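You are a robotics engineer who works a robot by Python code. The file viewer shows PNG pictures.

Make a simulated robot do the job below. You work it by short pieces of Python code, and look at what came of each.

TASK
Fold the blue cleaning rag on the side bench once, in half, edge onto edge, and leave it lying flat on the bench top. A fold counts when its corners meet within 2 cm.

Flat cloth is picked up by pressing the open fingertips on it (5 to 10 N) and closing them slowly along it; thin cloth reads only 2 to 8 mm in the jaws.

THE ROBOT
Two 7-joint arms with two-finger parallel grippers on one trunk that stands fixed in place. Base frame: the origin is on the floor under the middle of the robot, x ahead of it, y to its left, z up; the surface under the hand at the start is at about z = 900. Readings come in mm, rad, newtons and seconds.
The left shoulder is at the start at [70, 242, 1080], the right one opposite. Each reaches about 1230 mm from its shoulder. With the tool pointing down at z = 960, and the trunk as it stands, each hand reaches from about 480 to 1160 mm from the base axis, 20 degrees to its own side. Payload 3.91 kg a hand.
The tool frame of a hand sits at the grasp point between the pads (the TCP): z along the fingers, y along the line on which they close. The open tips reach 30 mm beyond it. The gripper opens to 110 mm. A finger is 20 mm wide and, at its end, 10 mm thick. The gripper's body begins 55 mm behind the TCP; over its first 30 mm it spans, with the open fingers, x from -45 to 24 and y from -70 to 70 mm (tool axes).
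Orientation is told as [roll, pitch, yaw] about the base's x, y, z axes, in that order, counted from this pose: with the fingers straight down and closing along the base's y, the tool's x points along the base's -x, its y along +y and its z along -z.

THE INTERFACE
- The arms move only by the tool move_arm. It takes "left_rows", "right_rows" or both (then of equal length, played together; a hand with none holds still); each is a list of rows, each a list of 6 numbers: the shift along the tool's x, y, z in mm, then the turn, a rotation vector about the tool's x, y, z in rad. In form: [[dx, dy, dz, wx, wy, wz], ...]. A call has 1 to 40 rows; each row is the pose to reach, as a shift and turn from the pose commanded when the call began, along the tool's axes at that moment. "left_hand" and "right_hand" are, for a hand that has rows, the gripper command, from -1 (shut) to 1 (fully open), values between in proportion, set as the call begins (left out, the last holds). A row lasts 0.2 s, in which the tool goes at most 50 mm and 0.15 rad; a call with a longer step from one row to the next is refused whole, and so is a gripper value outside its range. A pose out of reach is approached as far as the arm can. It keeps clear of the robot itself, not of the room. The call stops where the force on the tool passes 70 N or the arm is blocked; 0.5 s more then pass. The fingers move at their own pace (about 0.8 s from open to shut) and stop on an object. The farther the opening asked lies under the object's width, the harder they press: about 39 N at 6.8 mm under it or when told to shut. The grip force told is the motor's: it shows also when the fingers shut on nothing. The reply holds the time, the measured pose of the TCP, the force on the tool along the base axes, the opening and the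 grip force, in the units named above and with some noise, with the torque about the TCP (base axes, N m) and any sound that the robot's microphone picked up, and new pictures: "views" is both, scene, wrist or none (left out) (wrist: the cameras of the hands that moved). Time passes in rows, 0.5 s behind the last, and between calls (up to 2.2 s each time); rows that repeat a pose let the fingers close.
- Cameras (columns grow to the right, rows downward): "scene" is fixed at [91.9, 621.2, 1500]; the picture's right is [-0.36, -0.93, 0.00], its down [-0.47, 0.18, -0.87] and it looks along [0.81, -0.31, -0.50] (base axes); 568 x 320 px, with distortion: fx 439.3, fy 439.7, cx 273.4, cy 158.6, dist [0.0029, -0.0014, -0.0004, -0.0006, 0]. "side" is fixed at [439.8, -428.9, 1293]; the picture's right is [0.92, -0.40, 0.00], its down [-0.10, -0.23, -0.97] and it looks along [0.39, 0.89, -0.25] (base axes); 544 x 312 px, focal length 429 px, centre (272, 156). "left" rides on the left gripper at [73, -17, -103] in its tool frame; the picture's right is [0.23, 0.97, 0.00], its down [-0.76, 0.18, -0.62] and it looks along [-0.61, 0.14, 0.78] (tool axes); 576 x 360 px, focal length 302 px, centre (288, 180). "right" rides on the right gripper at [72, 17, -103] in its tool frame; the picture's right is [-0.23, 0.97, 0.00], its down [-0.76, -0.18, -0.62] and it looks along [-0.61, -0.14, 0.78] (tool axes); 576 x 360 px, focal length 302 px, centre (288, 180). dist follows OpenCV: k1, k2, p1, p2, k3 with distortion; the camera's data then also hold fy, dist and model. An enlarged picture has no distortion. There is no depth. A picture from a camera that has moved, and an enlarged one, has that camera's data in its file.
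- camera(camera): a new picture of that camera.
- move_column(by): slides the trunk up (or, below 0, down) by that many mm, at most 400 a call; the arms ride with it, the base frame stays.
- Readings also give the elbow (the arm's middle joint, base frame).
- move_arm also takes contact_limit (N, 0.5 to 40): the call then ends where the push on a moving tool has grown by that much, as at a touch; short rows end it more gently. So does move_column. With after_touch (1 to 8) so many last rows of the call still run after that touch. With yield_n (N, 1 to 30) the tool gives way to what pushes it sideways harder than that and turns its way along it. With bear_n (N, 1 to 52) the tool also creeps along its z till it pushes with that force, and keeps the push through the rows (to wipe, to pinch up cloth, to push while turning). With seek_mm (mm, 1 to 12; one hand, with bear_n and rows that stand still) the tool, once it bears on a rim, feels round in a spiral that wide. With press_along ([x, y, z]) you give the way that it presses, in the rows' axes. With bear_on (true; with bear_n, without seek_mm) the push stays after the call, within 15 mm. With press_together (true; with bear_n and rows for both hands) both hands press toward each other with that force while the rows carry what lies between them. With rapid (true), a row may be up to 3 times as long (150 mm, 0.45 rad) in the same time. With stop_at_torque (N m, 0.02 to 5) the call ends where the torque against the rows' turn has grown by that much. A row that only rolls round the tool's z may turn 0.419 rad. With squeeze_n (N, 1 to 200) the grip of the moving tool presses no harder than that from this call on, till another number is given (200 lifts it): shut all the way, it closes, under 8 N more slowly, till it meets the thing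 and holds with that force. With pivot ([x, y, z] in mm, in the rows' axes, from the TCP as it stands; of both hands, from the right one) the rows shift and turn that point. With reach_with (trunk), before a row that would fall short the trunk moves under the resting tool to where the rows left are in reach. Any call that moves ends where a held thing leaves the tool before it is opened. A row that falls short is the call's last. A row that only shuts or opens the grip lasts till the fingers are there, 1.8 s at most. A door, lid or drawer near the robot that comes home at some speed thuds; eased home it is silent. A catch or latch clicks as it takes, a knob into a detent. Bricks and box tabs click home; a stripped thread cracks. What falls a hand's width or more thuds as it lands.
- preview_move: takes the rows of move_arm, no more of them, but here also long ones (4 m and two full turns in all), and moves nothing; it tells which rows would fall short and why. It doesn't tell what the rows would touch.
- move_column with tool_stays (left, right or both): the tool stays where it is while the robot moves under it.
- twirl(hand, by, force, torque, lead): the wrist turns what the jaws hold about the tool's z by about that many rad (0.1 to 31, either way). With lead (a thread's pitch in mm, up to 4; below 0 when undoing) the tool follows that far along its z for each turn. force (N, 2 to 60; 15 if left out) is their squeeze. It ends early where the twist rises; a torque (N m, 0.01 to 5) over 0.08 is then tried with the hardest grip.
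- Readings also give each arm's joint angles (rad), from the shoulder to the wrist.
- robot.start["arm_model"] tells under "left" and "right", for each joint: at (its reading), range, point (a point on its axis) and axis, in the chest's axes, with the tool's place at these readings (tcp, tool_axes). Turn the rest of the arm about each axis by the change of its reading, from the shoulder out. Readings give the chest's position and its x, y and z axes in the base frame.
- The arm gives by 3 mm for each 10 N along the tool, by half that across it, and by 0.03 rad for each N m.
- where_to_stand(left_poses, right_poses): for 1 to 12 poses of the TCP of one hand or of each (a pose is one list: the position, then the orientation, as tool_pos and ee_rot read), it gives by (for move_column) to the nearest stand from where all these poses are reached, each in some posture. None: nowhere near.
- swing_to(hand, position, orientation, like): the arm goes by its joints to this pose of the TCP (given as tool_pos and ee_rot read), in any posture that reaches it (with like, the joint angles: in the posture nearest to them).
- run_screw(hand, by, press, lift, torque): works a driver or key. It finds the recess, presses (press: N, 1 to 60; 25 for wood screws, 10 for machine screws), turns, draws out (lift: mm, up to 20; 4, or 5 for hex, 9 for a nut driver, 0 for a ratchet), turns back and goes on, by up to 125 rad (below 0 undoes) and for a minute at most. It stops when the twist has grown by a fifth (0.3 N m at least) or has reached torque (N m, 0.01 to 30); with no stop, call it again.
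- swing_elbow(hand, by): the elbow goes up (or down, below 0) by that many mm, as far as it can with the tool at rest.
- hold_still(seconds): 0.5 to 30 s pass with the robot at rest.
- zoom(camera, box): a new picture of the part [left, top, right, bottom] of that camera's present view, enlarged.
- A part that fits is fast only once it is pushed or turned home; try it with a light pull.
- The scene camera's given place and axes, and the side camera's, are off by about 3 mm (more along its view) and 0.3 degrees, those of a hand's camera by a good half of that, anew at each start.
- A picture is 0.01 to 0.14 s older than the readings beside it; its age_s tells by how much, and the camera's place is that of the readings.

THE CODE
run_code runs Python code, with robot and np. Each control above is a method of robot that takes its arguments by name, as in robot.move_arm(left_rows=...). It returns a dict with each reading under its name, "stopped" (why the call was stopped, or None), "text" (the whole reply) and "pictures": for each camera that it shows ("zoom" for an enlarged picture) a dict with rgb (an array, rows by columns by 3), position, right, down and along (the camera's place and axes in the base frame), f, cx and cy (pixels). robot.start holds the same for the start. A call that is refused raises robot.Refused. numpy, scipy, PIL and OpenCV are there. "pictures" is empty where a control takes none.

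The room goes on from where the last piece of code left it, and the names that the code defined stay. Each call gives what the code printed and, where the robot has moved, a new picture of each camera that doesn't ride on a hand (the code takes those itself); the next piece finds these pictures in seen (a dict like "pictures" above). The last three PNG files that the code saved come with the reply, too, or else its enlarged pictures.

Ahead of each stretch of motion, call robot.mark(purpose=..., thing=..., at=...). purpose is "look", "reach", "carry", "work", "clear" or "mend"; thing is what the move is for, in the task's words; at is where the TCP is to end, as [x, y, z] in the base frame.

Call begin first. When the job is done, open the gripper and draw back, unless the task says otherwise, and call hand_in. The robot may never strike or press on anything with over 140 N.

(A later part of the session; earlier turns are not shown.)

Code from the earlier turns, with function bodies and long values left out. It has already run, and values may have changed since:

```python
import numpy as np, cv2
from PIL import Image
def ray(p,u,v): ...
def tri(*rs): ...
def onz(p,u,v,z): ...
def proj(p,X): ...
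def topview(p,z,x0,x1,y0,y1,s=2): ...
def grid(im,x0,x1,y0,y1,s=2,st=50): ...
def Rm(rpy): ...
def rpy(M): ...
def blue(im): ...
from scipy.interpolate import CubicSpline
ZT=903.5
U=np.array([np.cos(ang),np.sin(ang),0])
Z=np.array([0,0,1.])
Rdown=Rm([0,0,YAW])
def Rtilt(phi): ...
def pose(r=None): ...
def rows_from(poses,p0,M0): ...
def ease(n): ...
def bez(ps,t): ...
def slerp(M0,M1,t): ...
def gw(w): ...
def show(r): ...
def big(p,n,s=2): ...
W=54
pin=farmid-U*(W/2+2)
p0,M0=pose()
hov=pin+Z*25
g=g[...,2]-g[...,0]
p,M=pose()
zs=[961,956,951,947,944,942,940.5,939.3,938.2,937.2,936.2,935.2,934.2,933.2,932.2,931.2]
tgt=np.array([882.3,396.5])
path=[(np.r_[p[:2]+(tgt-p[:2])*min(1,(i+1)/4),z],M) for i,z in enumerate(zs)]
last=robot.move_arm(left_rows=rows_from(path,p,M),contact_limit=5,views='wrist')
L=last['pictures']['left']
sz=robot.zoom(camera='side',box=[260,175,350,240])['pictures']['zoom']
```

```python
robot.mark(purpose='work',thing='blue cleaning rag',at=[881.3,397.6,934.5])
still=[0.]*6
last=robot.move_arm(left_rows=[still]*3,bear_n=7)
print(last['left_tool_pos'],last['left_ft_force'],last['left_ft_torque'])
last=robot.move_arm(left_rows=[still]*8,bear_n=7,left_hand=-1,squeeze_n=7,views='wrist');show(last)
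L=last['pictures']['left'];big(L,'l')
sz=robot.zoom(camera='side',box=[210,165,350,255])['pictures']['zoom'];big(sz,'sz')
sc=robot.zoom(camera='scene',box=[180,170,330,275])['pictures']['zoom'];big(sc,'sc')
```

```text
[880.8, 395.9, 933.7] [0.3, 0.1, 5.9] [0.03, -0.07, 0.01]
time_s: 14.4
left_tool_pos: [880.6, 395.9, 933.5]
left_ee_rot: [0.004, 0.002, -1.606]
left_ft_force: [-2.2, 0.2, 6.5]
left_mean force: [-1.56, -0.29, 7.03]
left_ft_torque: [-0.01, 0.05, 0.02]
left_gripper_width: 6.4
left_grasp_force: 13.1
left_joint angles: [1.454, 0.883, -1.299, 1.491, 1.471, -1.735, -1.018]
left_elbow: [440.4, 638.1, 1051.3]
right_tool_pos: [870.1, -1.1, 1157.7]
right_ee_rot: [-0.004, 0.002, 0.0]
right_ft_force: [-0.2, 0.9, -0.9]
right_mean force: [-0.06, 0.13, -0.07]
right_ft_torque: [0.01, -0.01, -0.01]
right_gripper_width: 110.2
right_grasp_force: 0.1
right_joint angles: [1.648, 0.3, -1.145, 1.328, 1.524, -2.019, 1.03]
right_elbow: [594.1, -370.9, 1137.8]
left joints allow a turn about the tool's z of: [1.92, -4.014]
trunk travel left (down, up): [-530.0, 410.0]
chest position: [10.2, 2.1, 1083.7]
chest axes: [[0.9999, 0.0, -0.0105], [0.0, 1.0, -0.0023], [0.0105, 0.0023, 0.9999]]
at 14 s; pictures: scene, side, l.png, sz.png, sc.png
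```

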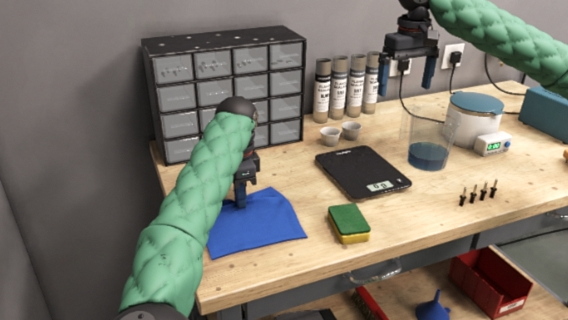

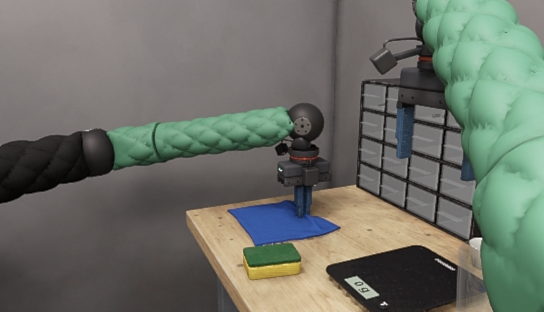

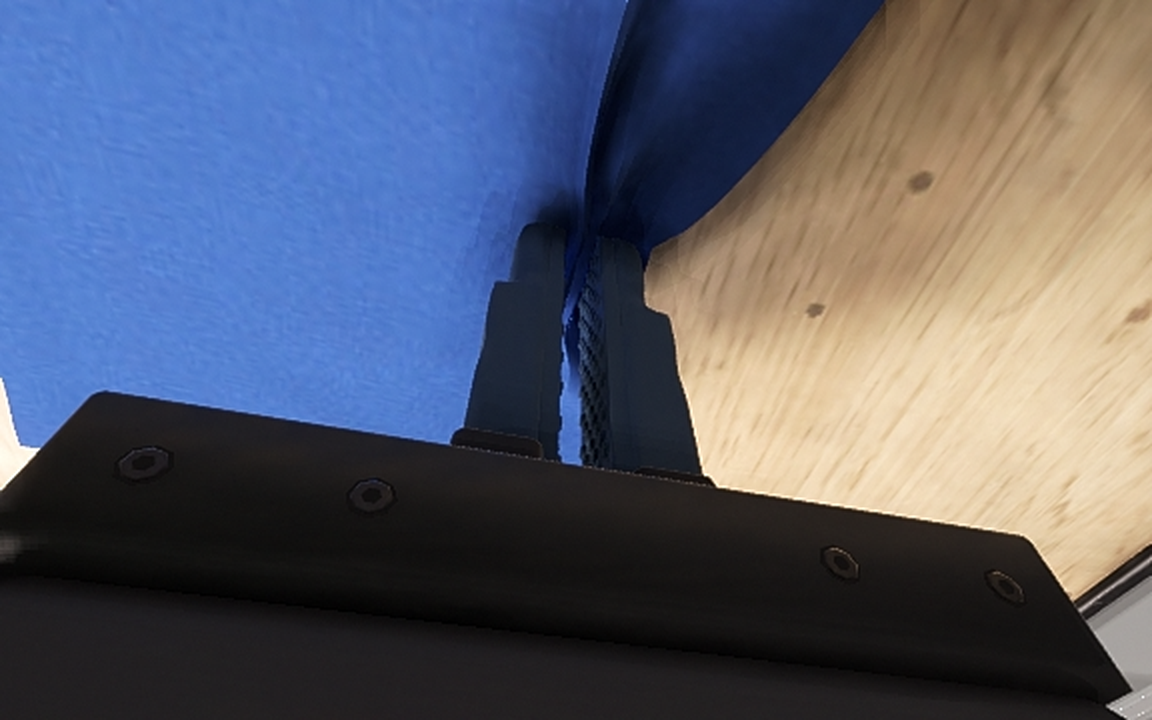

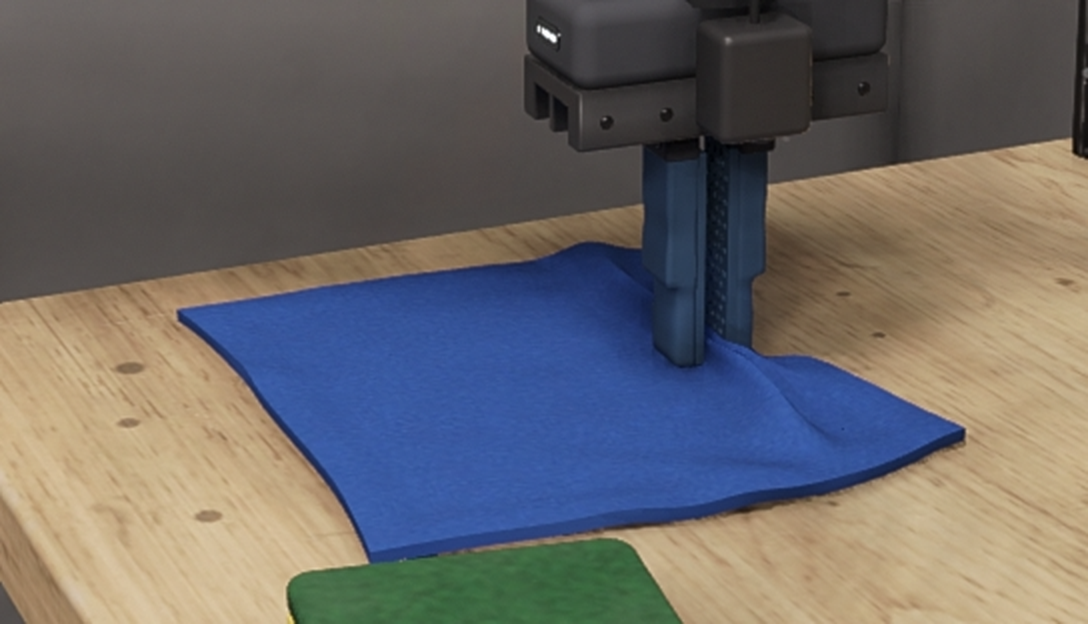

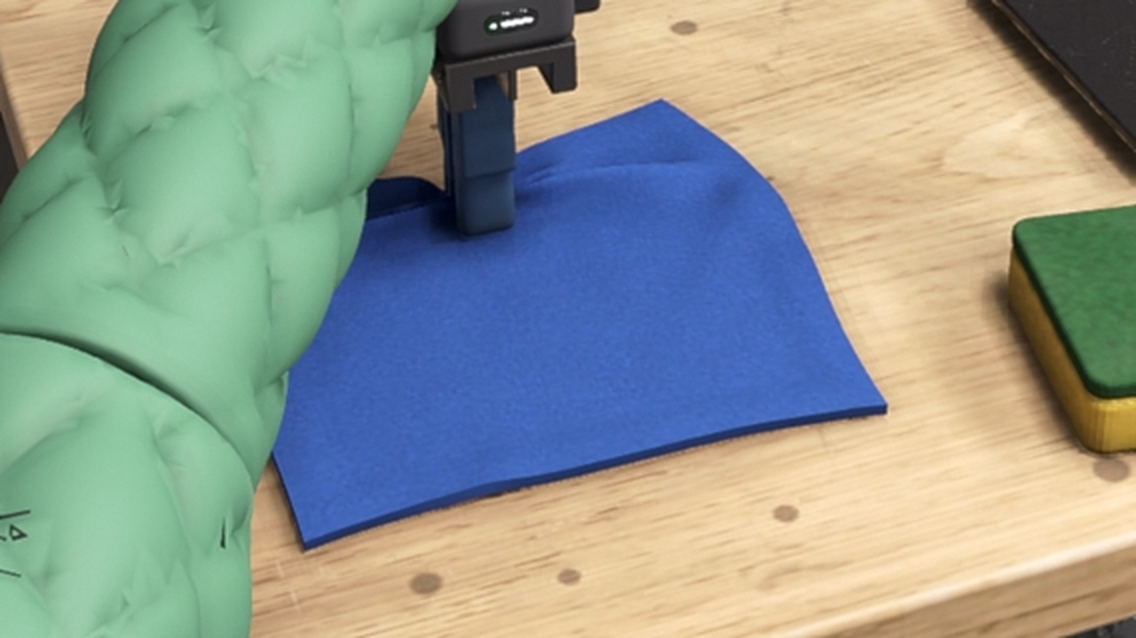

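```python
def T2(s,d): return tri(ray(sc,s[0]/2,s[1]/2),ray(sz,d[0]/2,d[1]/2))[0].round(1)
print('D',T2((304,543),(178,311)),'C',T2((887,405),(371,553)),'B',T2((661,99),(964,429)))
print('C by hand cam',onz(L,20/2,444/2,908))
a=robot.zoom(camera='left',box=[230,60,380,200])['pictures']['zoom'];
im=(255*(a['rgb']/255.)**0.6).astype('u1');Image.fromarray(im).resize((1152,720),Image.LANCZOS).save('a.png')
b=robot.zoom(camera='side',box=[265,190,345,238])['pictures']['zoom'];big(b,'b')
```

```text
D [729.3 501.6 908.2] C [722.6 300.9 908.2] B [924.9 305.5 908.4]
C by hand cam [725.61353425 305.01880243 908.        ]
at 14 s; pictures: a.png, b.png
```

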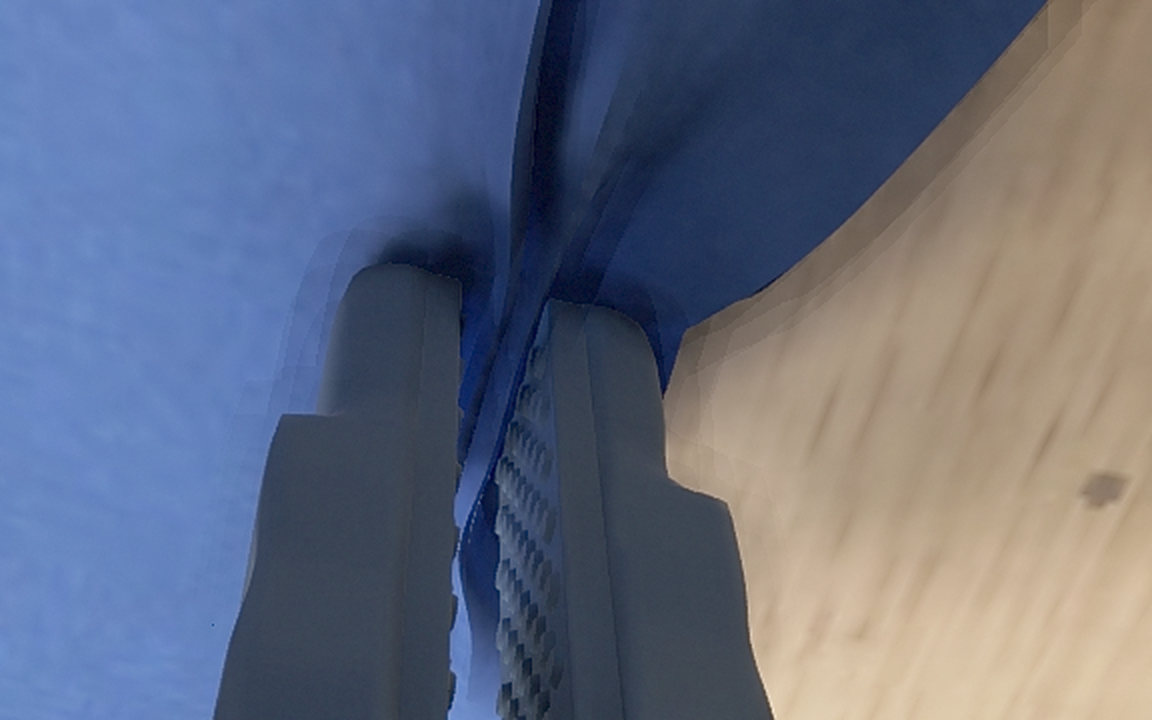

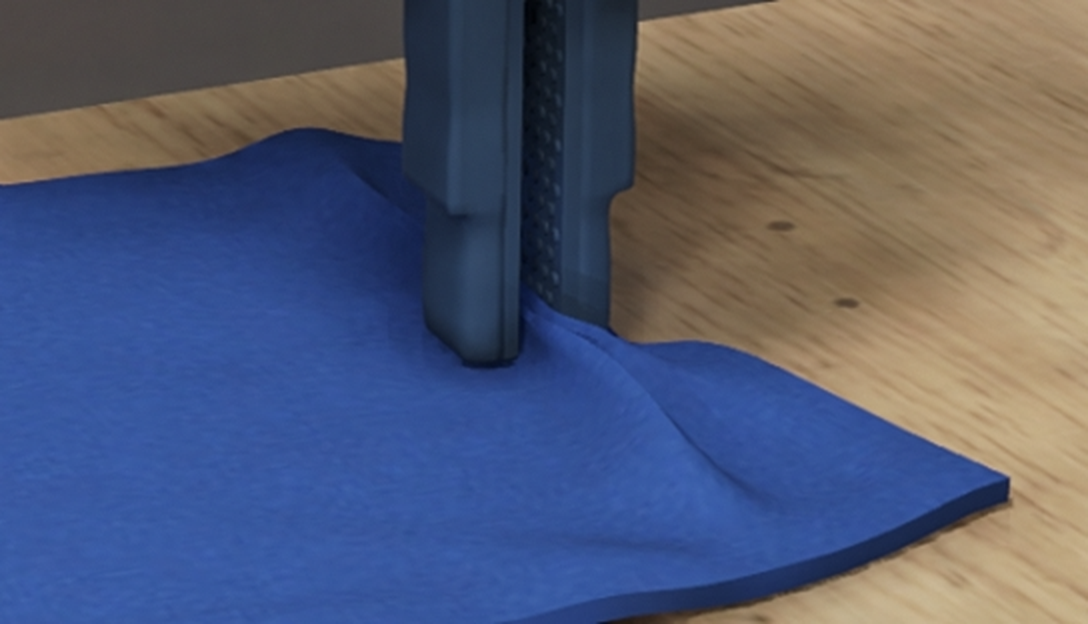

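```python
p,M=pose()
def tip_of(p,M): return p+M[:,2]*30
def tcp_of(t,M): return np.array(t,float)-M[:,2]*30
t0=tip_of(p,M); t0c=t0-Z*1.5
t1=t0-U*58+Z*70
path=[]
for t in ease(12):
    Mi=slerp(M,Rtilt(np.radians(25)),t)
    path.append((tcp_of(bez([t0,t0+Z*30-U*8,t1+U*25-Z*8,t1],t),Mi),Mi))
robot.mark(purpose='work',thing='blue cleaning rag',at=[float(v) for v in path[-1][0]])
last=robot.move_arm(left_rows=rows_from(path,p,M),views='wrist');show(last)
def looks(sb=[200,150,360,260],cb=[170,160,340,285]):
    global L,sz,sc
    L=robot.camera(camera='left')['pictures']['left'];big(L,'l')
    sz=robot.zoom(camera='side',box=sb)['pictures']['zoom'];big(sz,'sz')
    sc=robot.zoom(camera='scene',box=cb)['pictures']['zoom'];big(sc,'sc')
looks()
```

```text
time_s: 17.2
left_tool_pos: [812.0, 400.2, 997.1]
left_ee_rot: [0.43, -0.004, -1.604]
left_ft_force: [-0.2, 0.4, -0.1]
left_ft_torque: [0.02, 0.03, -0.02]
left_gripper_width: 6.4
left_grasp_force: 7.8
left_joint angles: [1.424, 1.098, -1.203, 1.874, 1.288, -1.482, -0.862]
left_elbow: [345.8, 708.6, 1057.8]
right_tool_pos: [869.0, -0.9, 1156.2]
right_ee_rot: [-0.004, 0.002, 0.0]
right_ft_force: [0.1, 0.3, -0.4]
right_ft_torque: [0.03, 0.0, 0.01]
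right_gripper_width: 110.2
right_grasp_force: 0.0
right_joint angles: [1.646, 0.302, -1.145, 1.33, 1.525, -2.019, 1.03]
right_elbow: [593.5, -375.5, 1140.1]
left joints allow a turn about the tool's z of: [2.094, -3.84]
trunk travel left (down, up): [-530.0, 410.0]
chest position: [11.4, 3.0, 1083.4]
chest axes: [[0.9999, 0.0, -0.0104], [0.0, 1.0, -0.0031], [0.0104, 0.0031, 0.9999]]
at 18 s; pictures: scene, side, l.png, sz.png, sc.png
```

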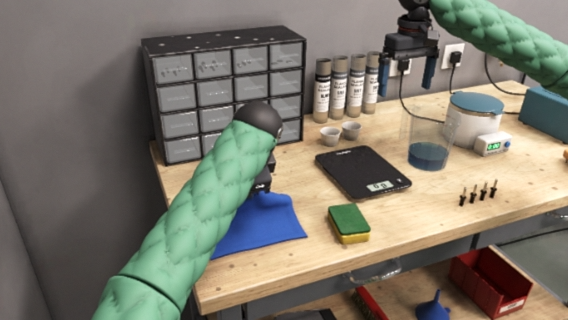

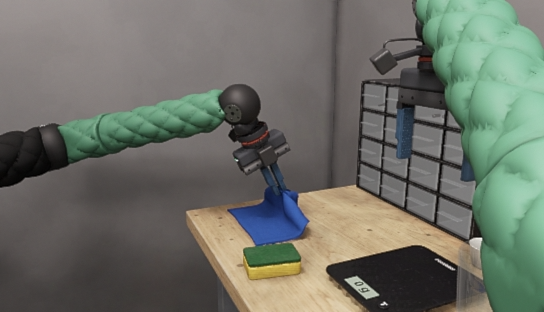

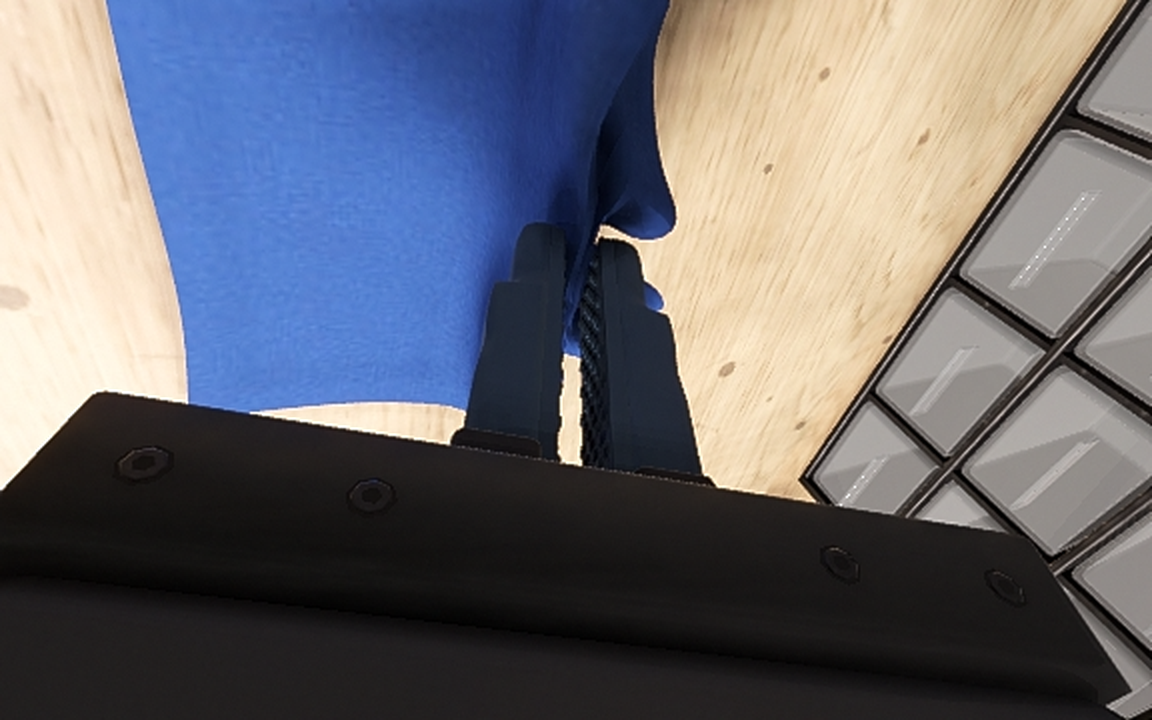

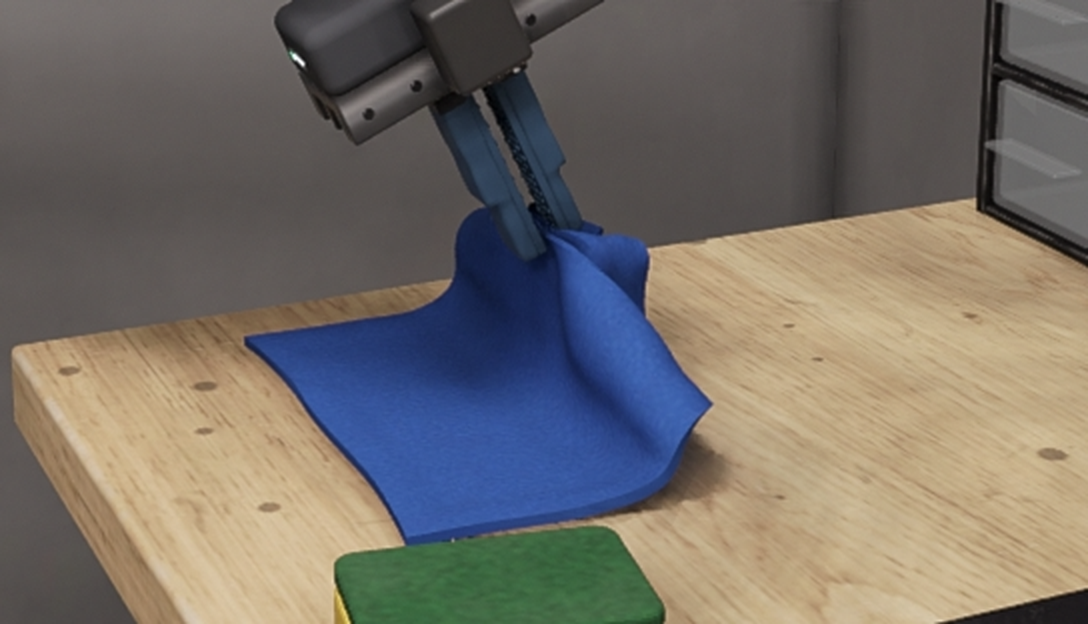

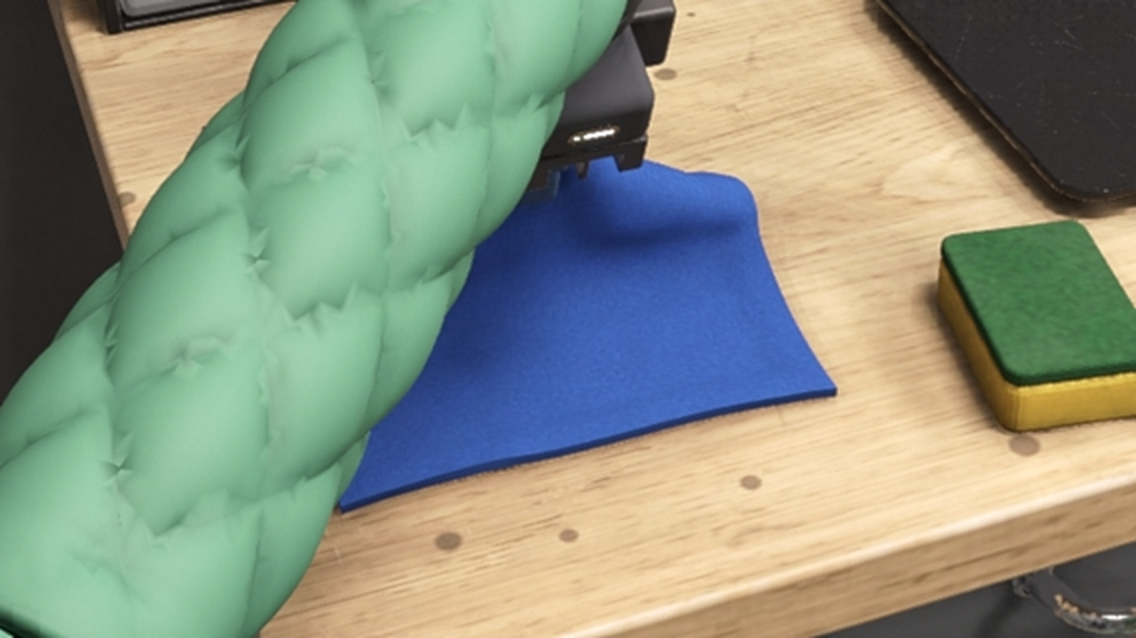

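```python
p,M=pose();t0=tip_of(p,M);print(t0)
t1=np.array([765,401,ZT+62])
path=[]
for t in ease(10):
    Mi=slerp(M,Rtilt(np.radians(55)),t)
    path.append((tcp_of(bez([t0,t0-U*25+Z*8,t1+U*18+Z*8,t1],t),Mi),Mi))
robot.mark(purpose='work',thing='blue cleaning rag',at=[float(v) for v in path[-1][0]])
last=robot.move_arm(left_rows=rows_from(path,p,M));show(last)
looks([180,150,340,260])
```

```text
[824.49560976 399.67581156 969.83124566]
time_s: 19.8
left_tool_pos: [739.5, 402.1, 981.0]
left_ee_rot: [0.964, -0.004, -1.604]
left_ft_force: [-0.9, 0.4, 0.3]
left_ft_torque: [-0.01, 0.06, -0.01]
left_gripper_width: 6.5
left_grasp_force: 8.3
left_joint angles: [1.23, 1.337, -1.178, 2.224, 0.759, -1.047, -0.552]
left_elbow: [221.1, 760.8, 1051.1]
right_tool_pos: [869.1, -1.0, 1156.0]
right_ee_rot: [-0.004, 0.002, 0.0]
right_ft_force: [0.7, 0.4, -0.4]
right_ft_torque: [0.0, 0.03, 0.04]
right_gripper_width: 110.2
right_grasp_force: 0.2
right_joint angles: [1.637, 0.305, -1.147, 1.333, 1.52, -2.012, 1.03]
right_elbow: [593.7, -371.9, 1141.8]
left joints allow a turn about the tool's z of: [2.443, -3.665]
trunk travel left (down, up): [-530.0, 410.0]
chest position: [11.4, 3.8, 1090.3]
chest axes: [[1.0, 0.0001, -0.0094], [-0.0001, 1.0, -0.0033], [0.0094, 0.0033, 1.0]]
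at 20 s; pictures: scene, side, l.png, sz.png, sc.png
```

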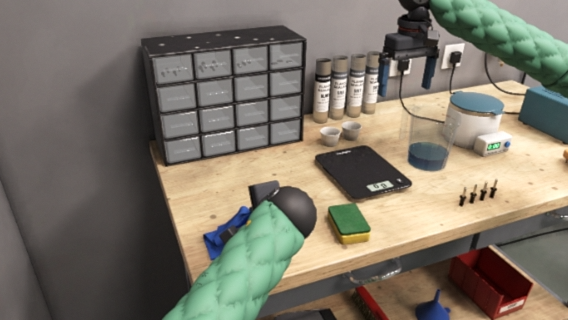

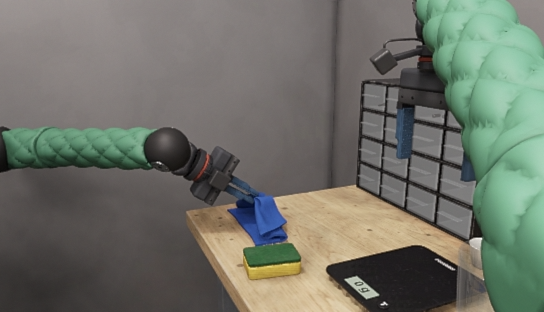

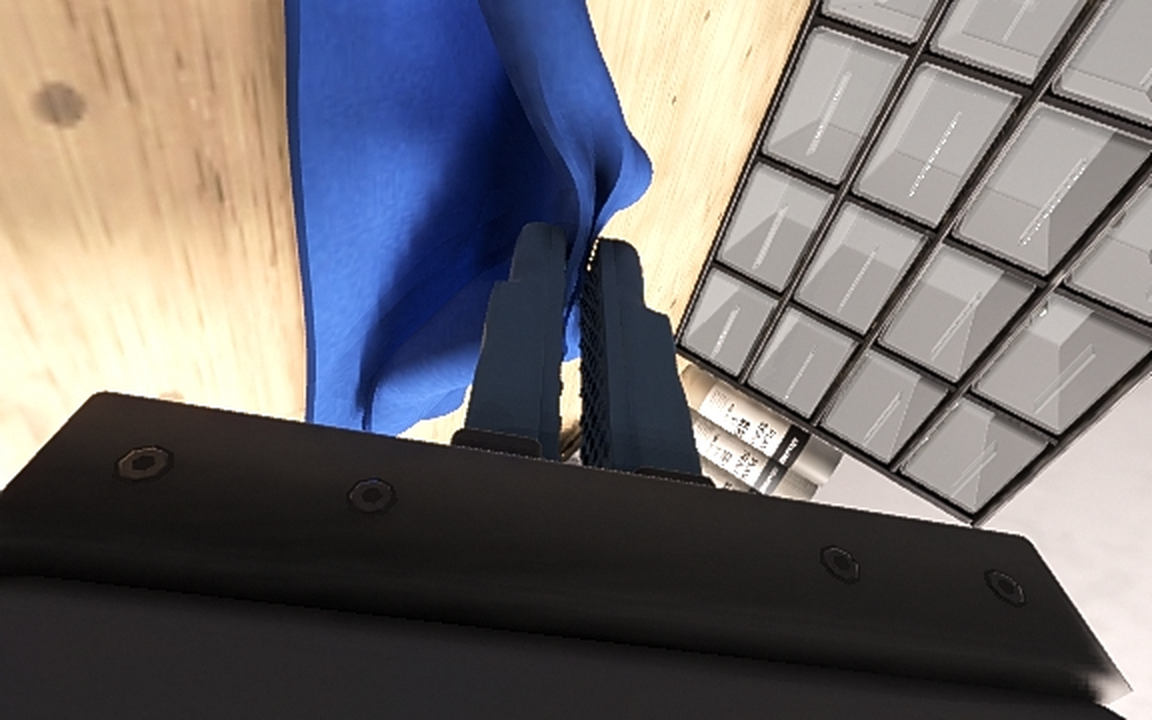

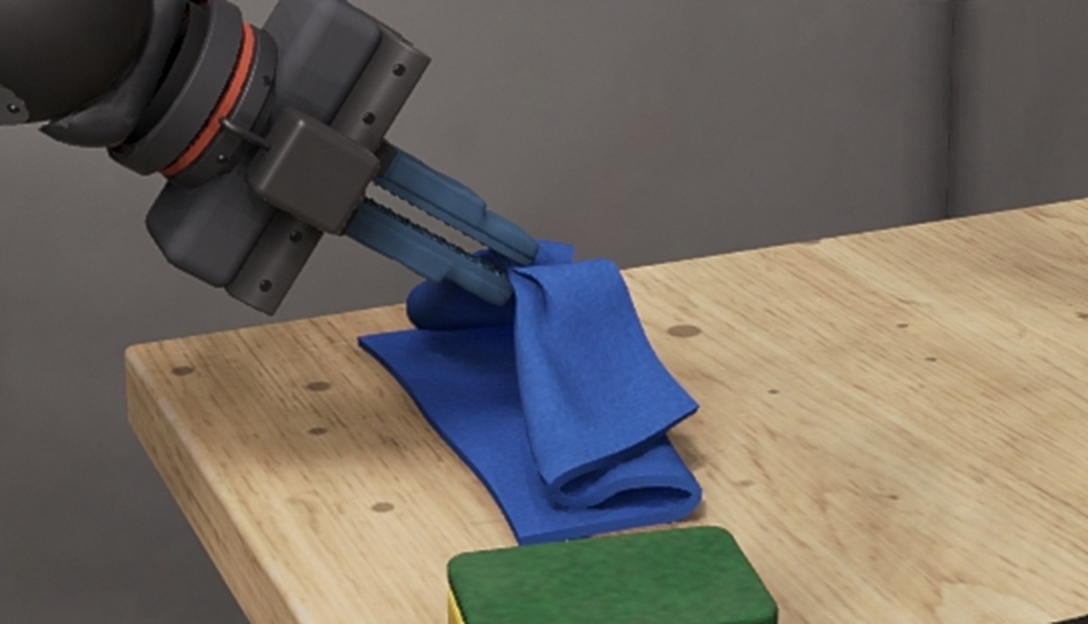

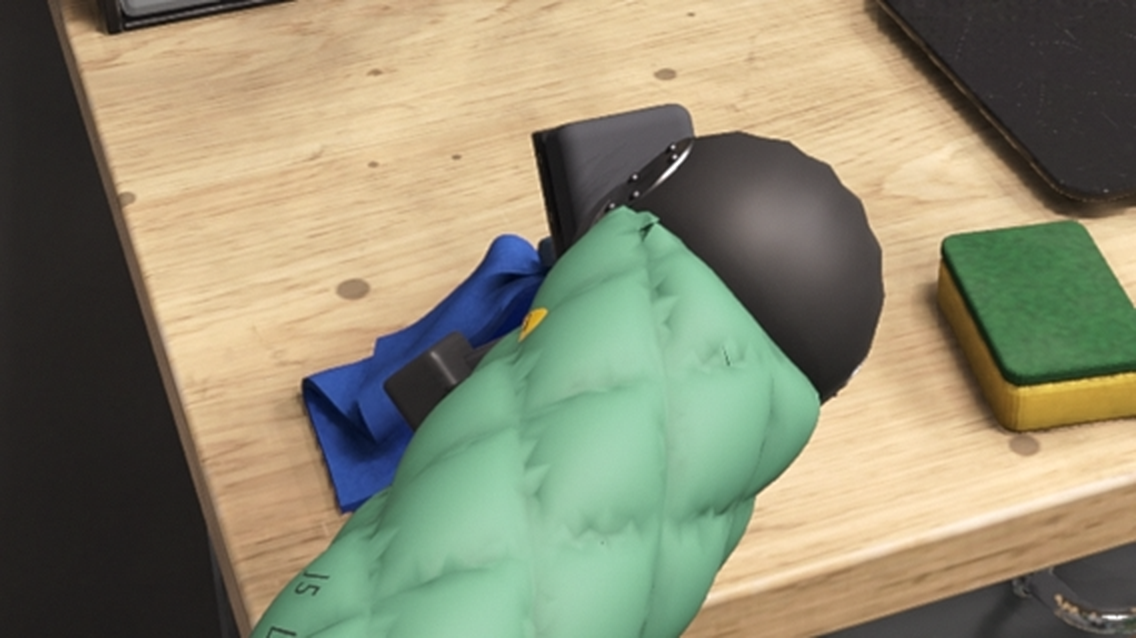

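```python
b=robot.zoom(camera='side',box=[235,205,305,250])['pictures']['zoom']
im=(255*(b['rgb']/255.)**0.7).astype('u1');Image.fromarray(im).resize((1088,624),Image.LANCZOS).save('b.png')
a=robot.zoom(camera='scene',box=[190,198,285,262])['pictures']['zoom'];big(a,'a')
c2=robot.zoom(camera='left',box=[220,30,380,190])['pictures']['zoom']
im=(255*(c2['rgb']/255.)**0.6).astype('u1');Image.fromarray(im).resize((1152,720),Image.LANCZOS).save('c.png')
def ony(p,u,v,y):
    o,d=ray(p,u,v);return o+d*(y-o[1])/d[1]
for q in [(520,543),(700,495),(550,490),(697,407),(600,505),(660,478)]:
    print(q,ony(sz,q[0]/2,q[1]/2,303).round(1))
```

```text
(520, 543) [725.7 303.  905.6]
(700, 495) [796.  303.  910.6]
(550, 490) [737.3 303.  923.7]
(697, 407) [794.5 303.  945.3]
(600, 505) [756.5 303.  914.3]
(660, 478) [780.  303.  920.3]
at 20 s; pictures: b.png, a.png, c.png
```

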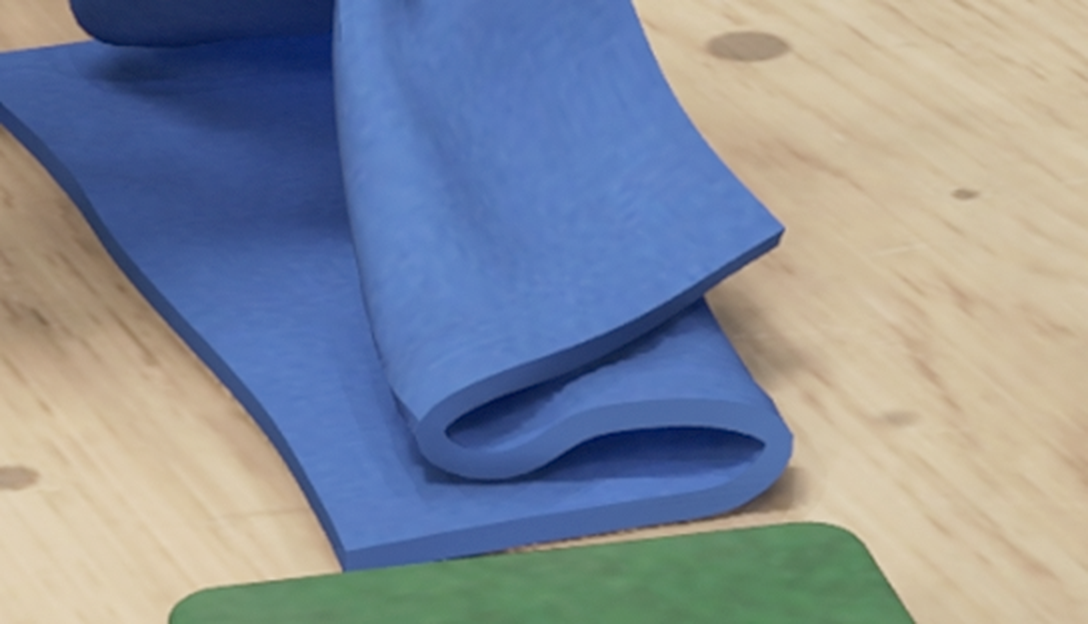

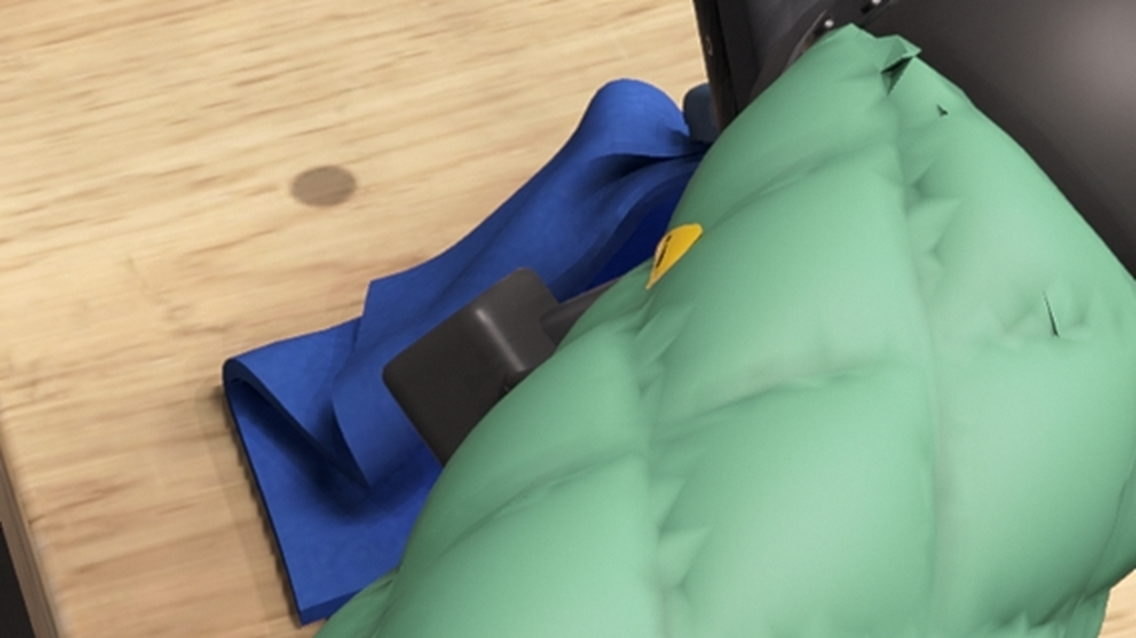

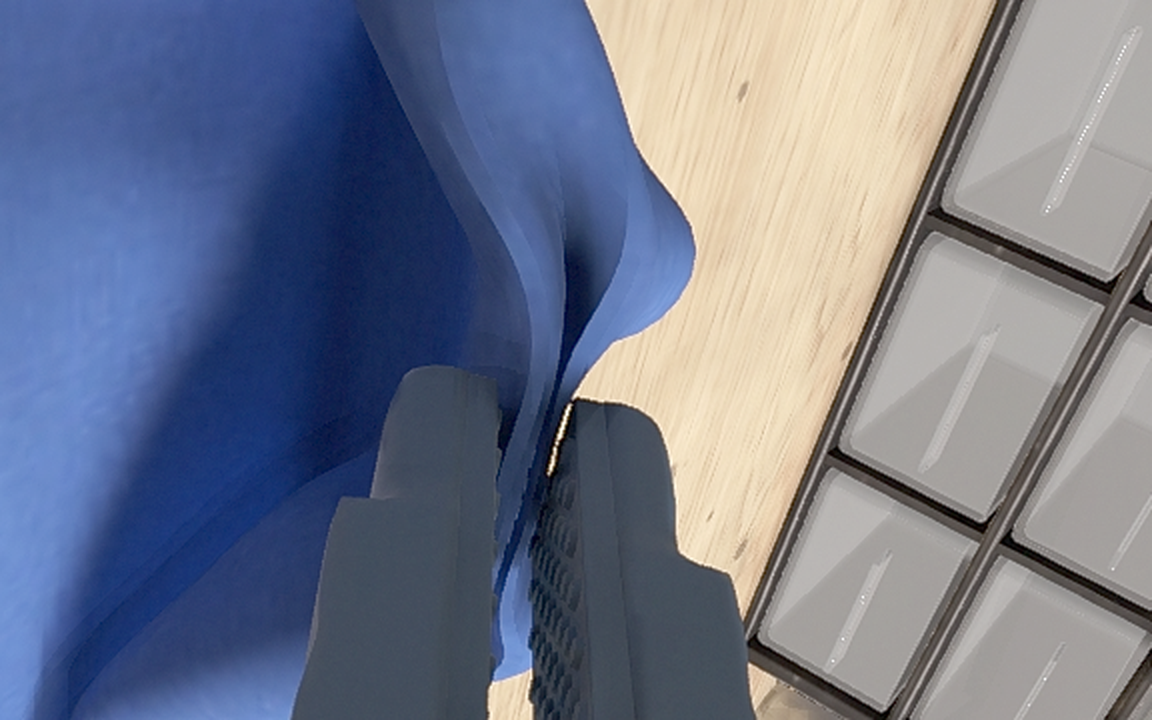

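```python
p,M=pose();t0=tip_of(p,M);print(t0)
t1=np.array([780,400.5,ZT+28])
path=[]
for t in ease(9):
    Mi=slerp(M,Rtilt(np.radians(55)),t)
    path.append((tcp_of(bez([t0,t0+U*14-Z*8,t1+Z*12+U*2,t1],t),Mi),Mi))
robot.mark(purpose='work',thing='blue cleaning rag',at=[float(v) for v in path[-1][0]])
last=robot.move_arm(left_rows=rows_from(path,p,M));show(last)
print(tip_of(*pose()))
looks([200,175,320,255],[180,185,320,275])
```

```text
[764.12851724 401.21347592 963.89297765]
time_s: 22.2
left_tool_pos: [755.3, 402.2, 949.3]
left_ee_rot: [0.963, 0.003, -1.605]
left_ft_force: [0.4, 0.0, -0.6]
left_ft_torque: [-0.02, 0.06, 0.0]
left_gripper_width: 6.5
left_grasp_force: 8.6
left_joint angles: [1.187, 1.311, -1.194, 2.19, 0.696, -1.019, -0.536]
left_elbow: [234.5, 757.7, 1038.9]
right_tool_pos: [869.1, -1.0, 1156.0]
right_ee_rot: [-0.004, 0.002, 0.0]
right_ft_force: [0.1, 1.0, 0.7]
right_ft_torque: [-0.01, -0.01, 0.02]
right_gripper_width: 110.2
right_grasp_force: 0.0
right_joint angles: [1.637, 0.305, -1.147, 1.333, 1.52, -2.012, 1.03]
right_elbow: [593.7, -371.9, 1141.8]
left joints allow a turn about the tool's z of: [2.618, -5.061]
trunk travel left (down, up): [-536.0, 404.0]
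chest position: [11.6, 3.7, 1090.3]
chest axes: [[1.0, 0.0, -0.0096], [0.0, 1.0, -0.0032], [0.0096, 0.0032, 0.9999]]
[779.91460655 401.40918696 932.16828207]
at 22 s; pictures: scene, side, l.png, sz.png, sc.png
```

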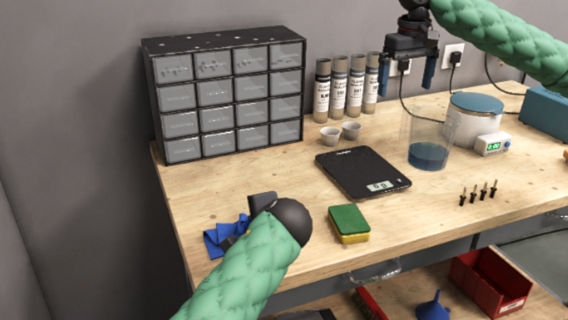

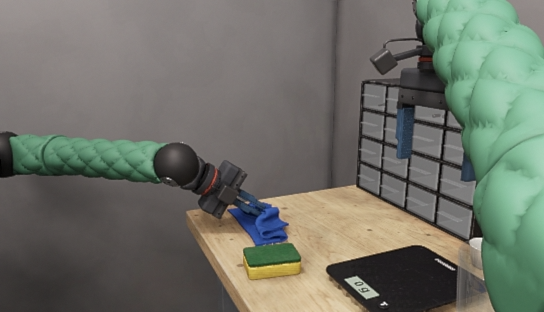

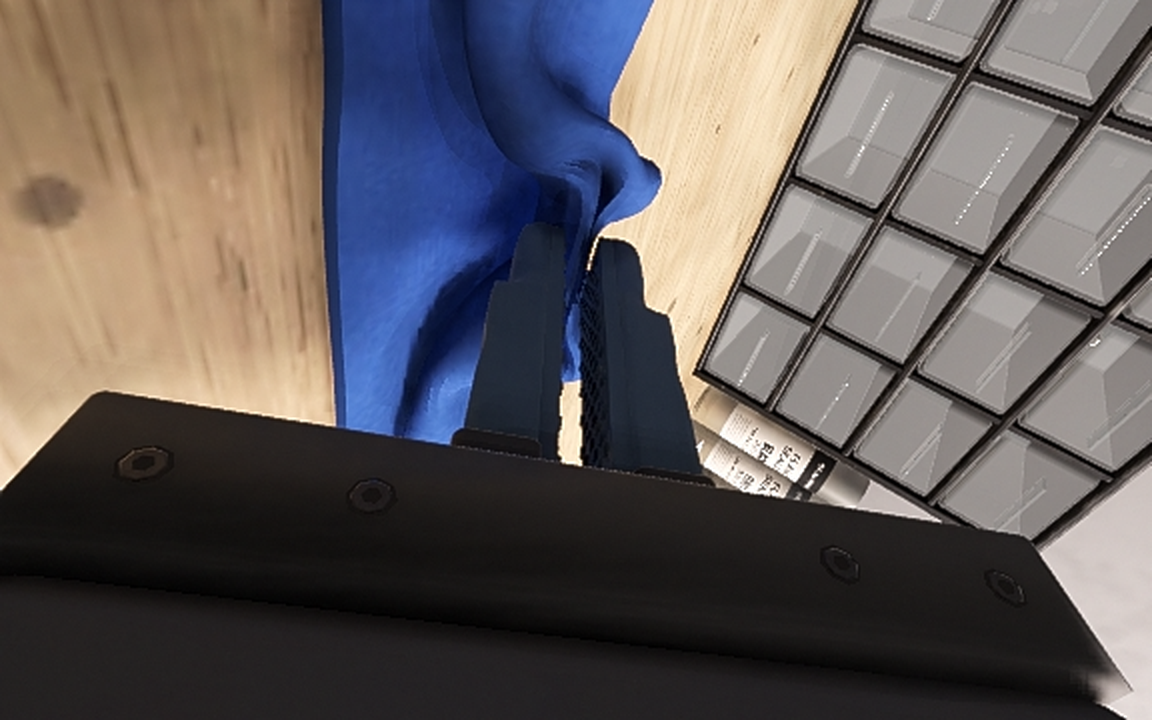

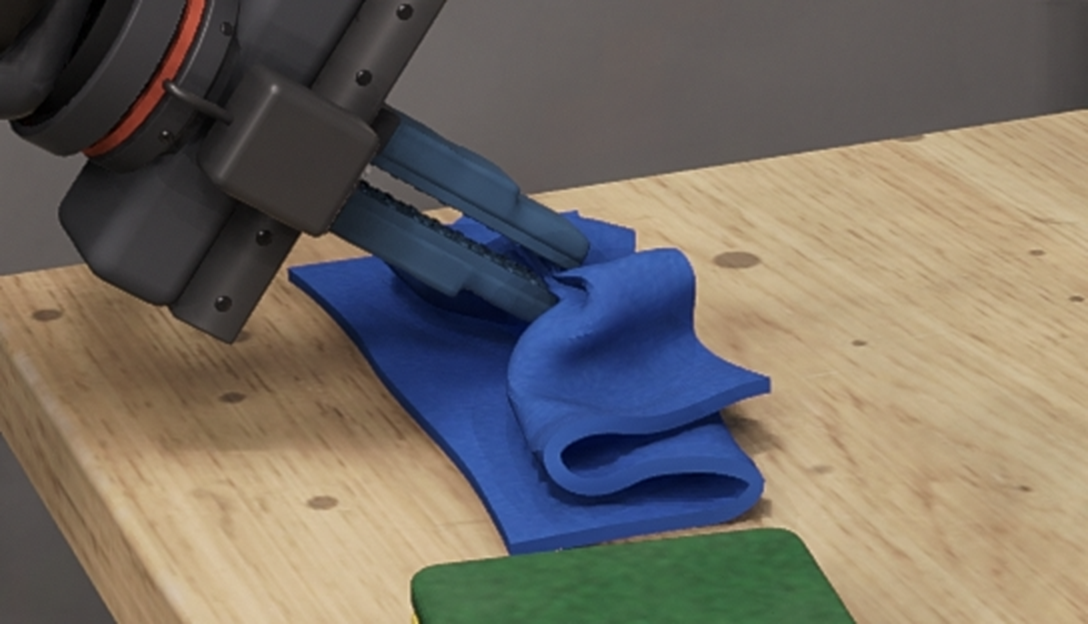

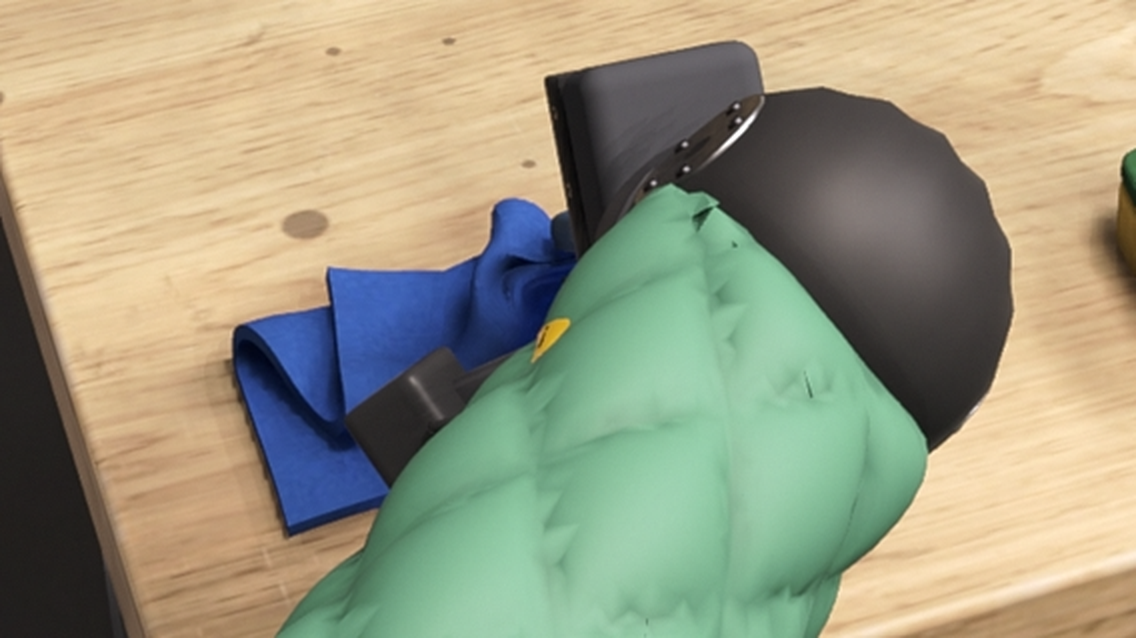

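```python
ZT=900.
def spline_path(pts,n):
    pts=np.array(pts,float);d=np.r_[0,np.cumsum(np.linalg.norm(np.diff(pts,axis=0),axis=1))];d/=d[-1]
    cs_=CubicSpline(d,pts,bc_type='natural');e=ease(n);return cs_(e),e
p,M=pose();t0=tip_of(p,M)
tips,e=spline_path([t0,[790,400,968],[822,399,984],[856,397.5,958]],13)
path=[]
for tp,t in zip(tips,e):
    Mi=slerp(M,Rtilt(np.radians(0)),t);path.append((tcp_of(tp,Mi),Mi))
robot.mark(purpose='mend',thing='blue cleaning rag',at=[882.,396.5,935.])
last=robot.move_arm(left_rows=rows_from(path,p,M));show(last)
print(tip_of(*pose()))
looks([210,165,350,255],[180,170,330,275])
```

```text
time_s: 25.1
left_tool_pos: [857.7, 397.2, 991.0]
left_ee_rot: [-0.004, -0.001, -1.6]
left_ft_force: [-0.1, 0.4, -0.1]
left_ft_torque: [-0.03, -0.02, 0.01]
left_gripper_width: 6.1
left_grasp_force: 6.7
left_joint angles: [1.47, 0.904, -1.23, 1.55, 1.494, -1.826, -0.977]
left_elbow: [430.7, 644.5, 1066.6]
right_tool_pos: [869.0, -1.0, 1156.1]
right_ee_rot: [-0.004, 0.002, 0.0]
right_ft_force: [0.0, 0.0, 0.3]
right_ft_torque: [-0.02, 0.02, -0.01]
right_gripper_width: 110.2
right_grasp_force: 0.0
right_joint angles: [1.639, 0.305, -1.145, 1.34, 1.522, -2.014, 1.035]
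right_elbow: [596.8, -370.3, 1143.2]
left joints allow a turn about the tool's z of: [1.92, -4.014]
trunk travel left (down, up): [-536.0, 404.0]
chest position: [12.4, 3.9, 1091.1]
chest axes: [[0.9999, 0.0, -0.0114], [0.0, 1.0, -0.0026], [0.0114, 0.0026, 0.9999]]
[857.57917551 397.17351697 961.000255  ]
at 25 s; pictures: scene, side, l.png, sz.png, sc.png
```

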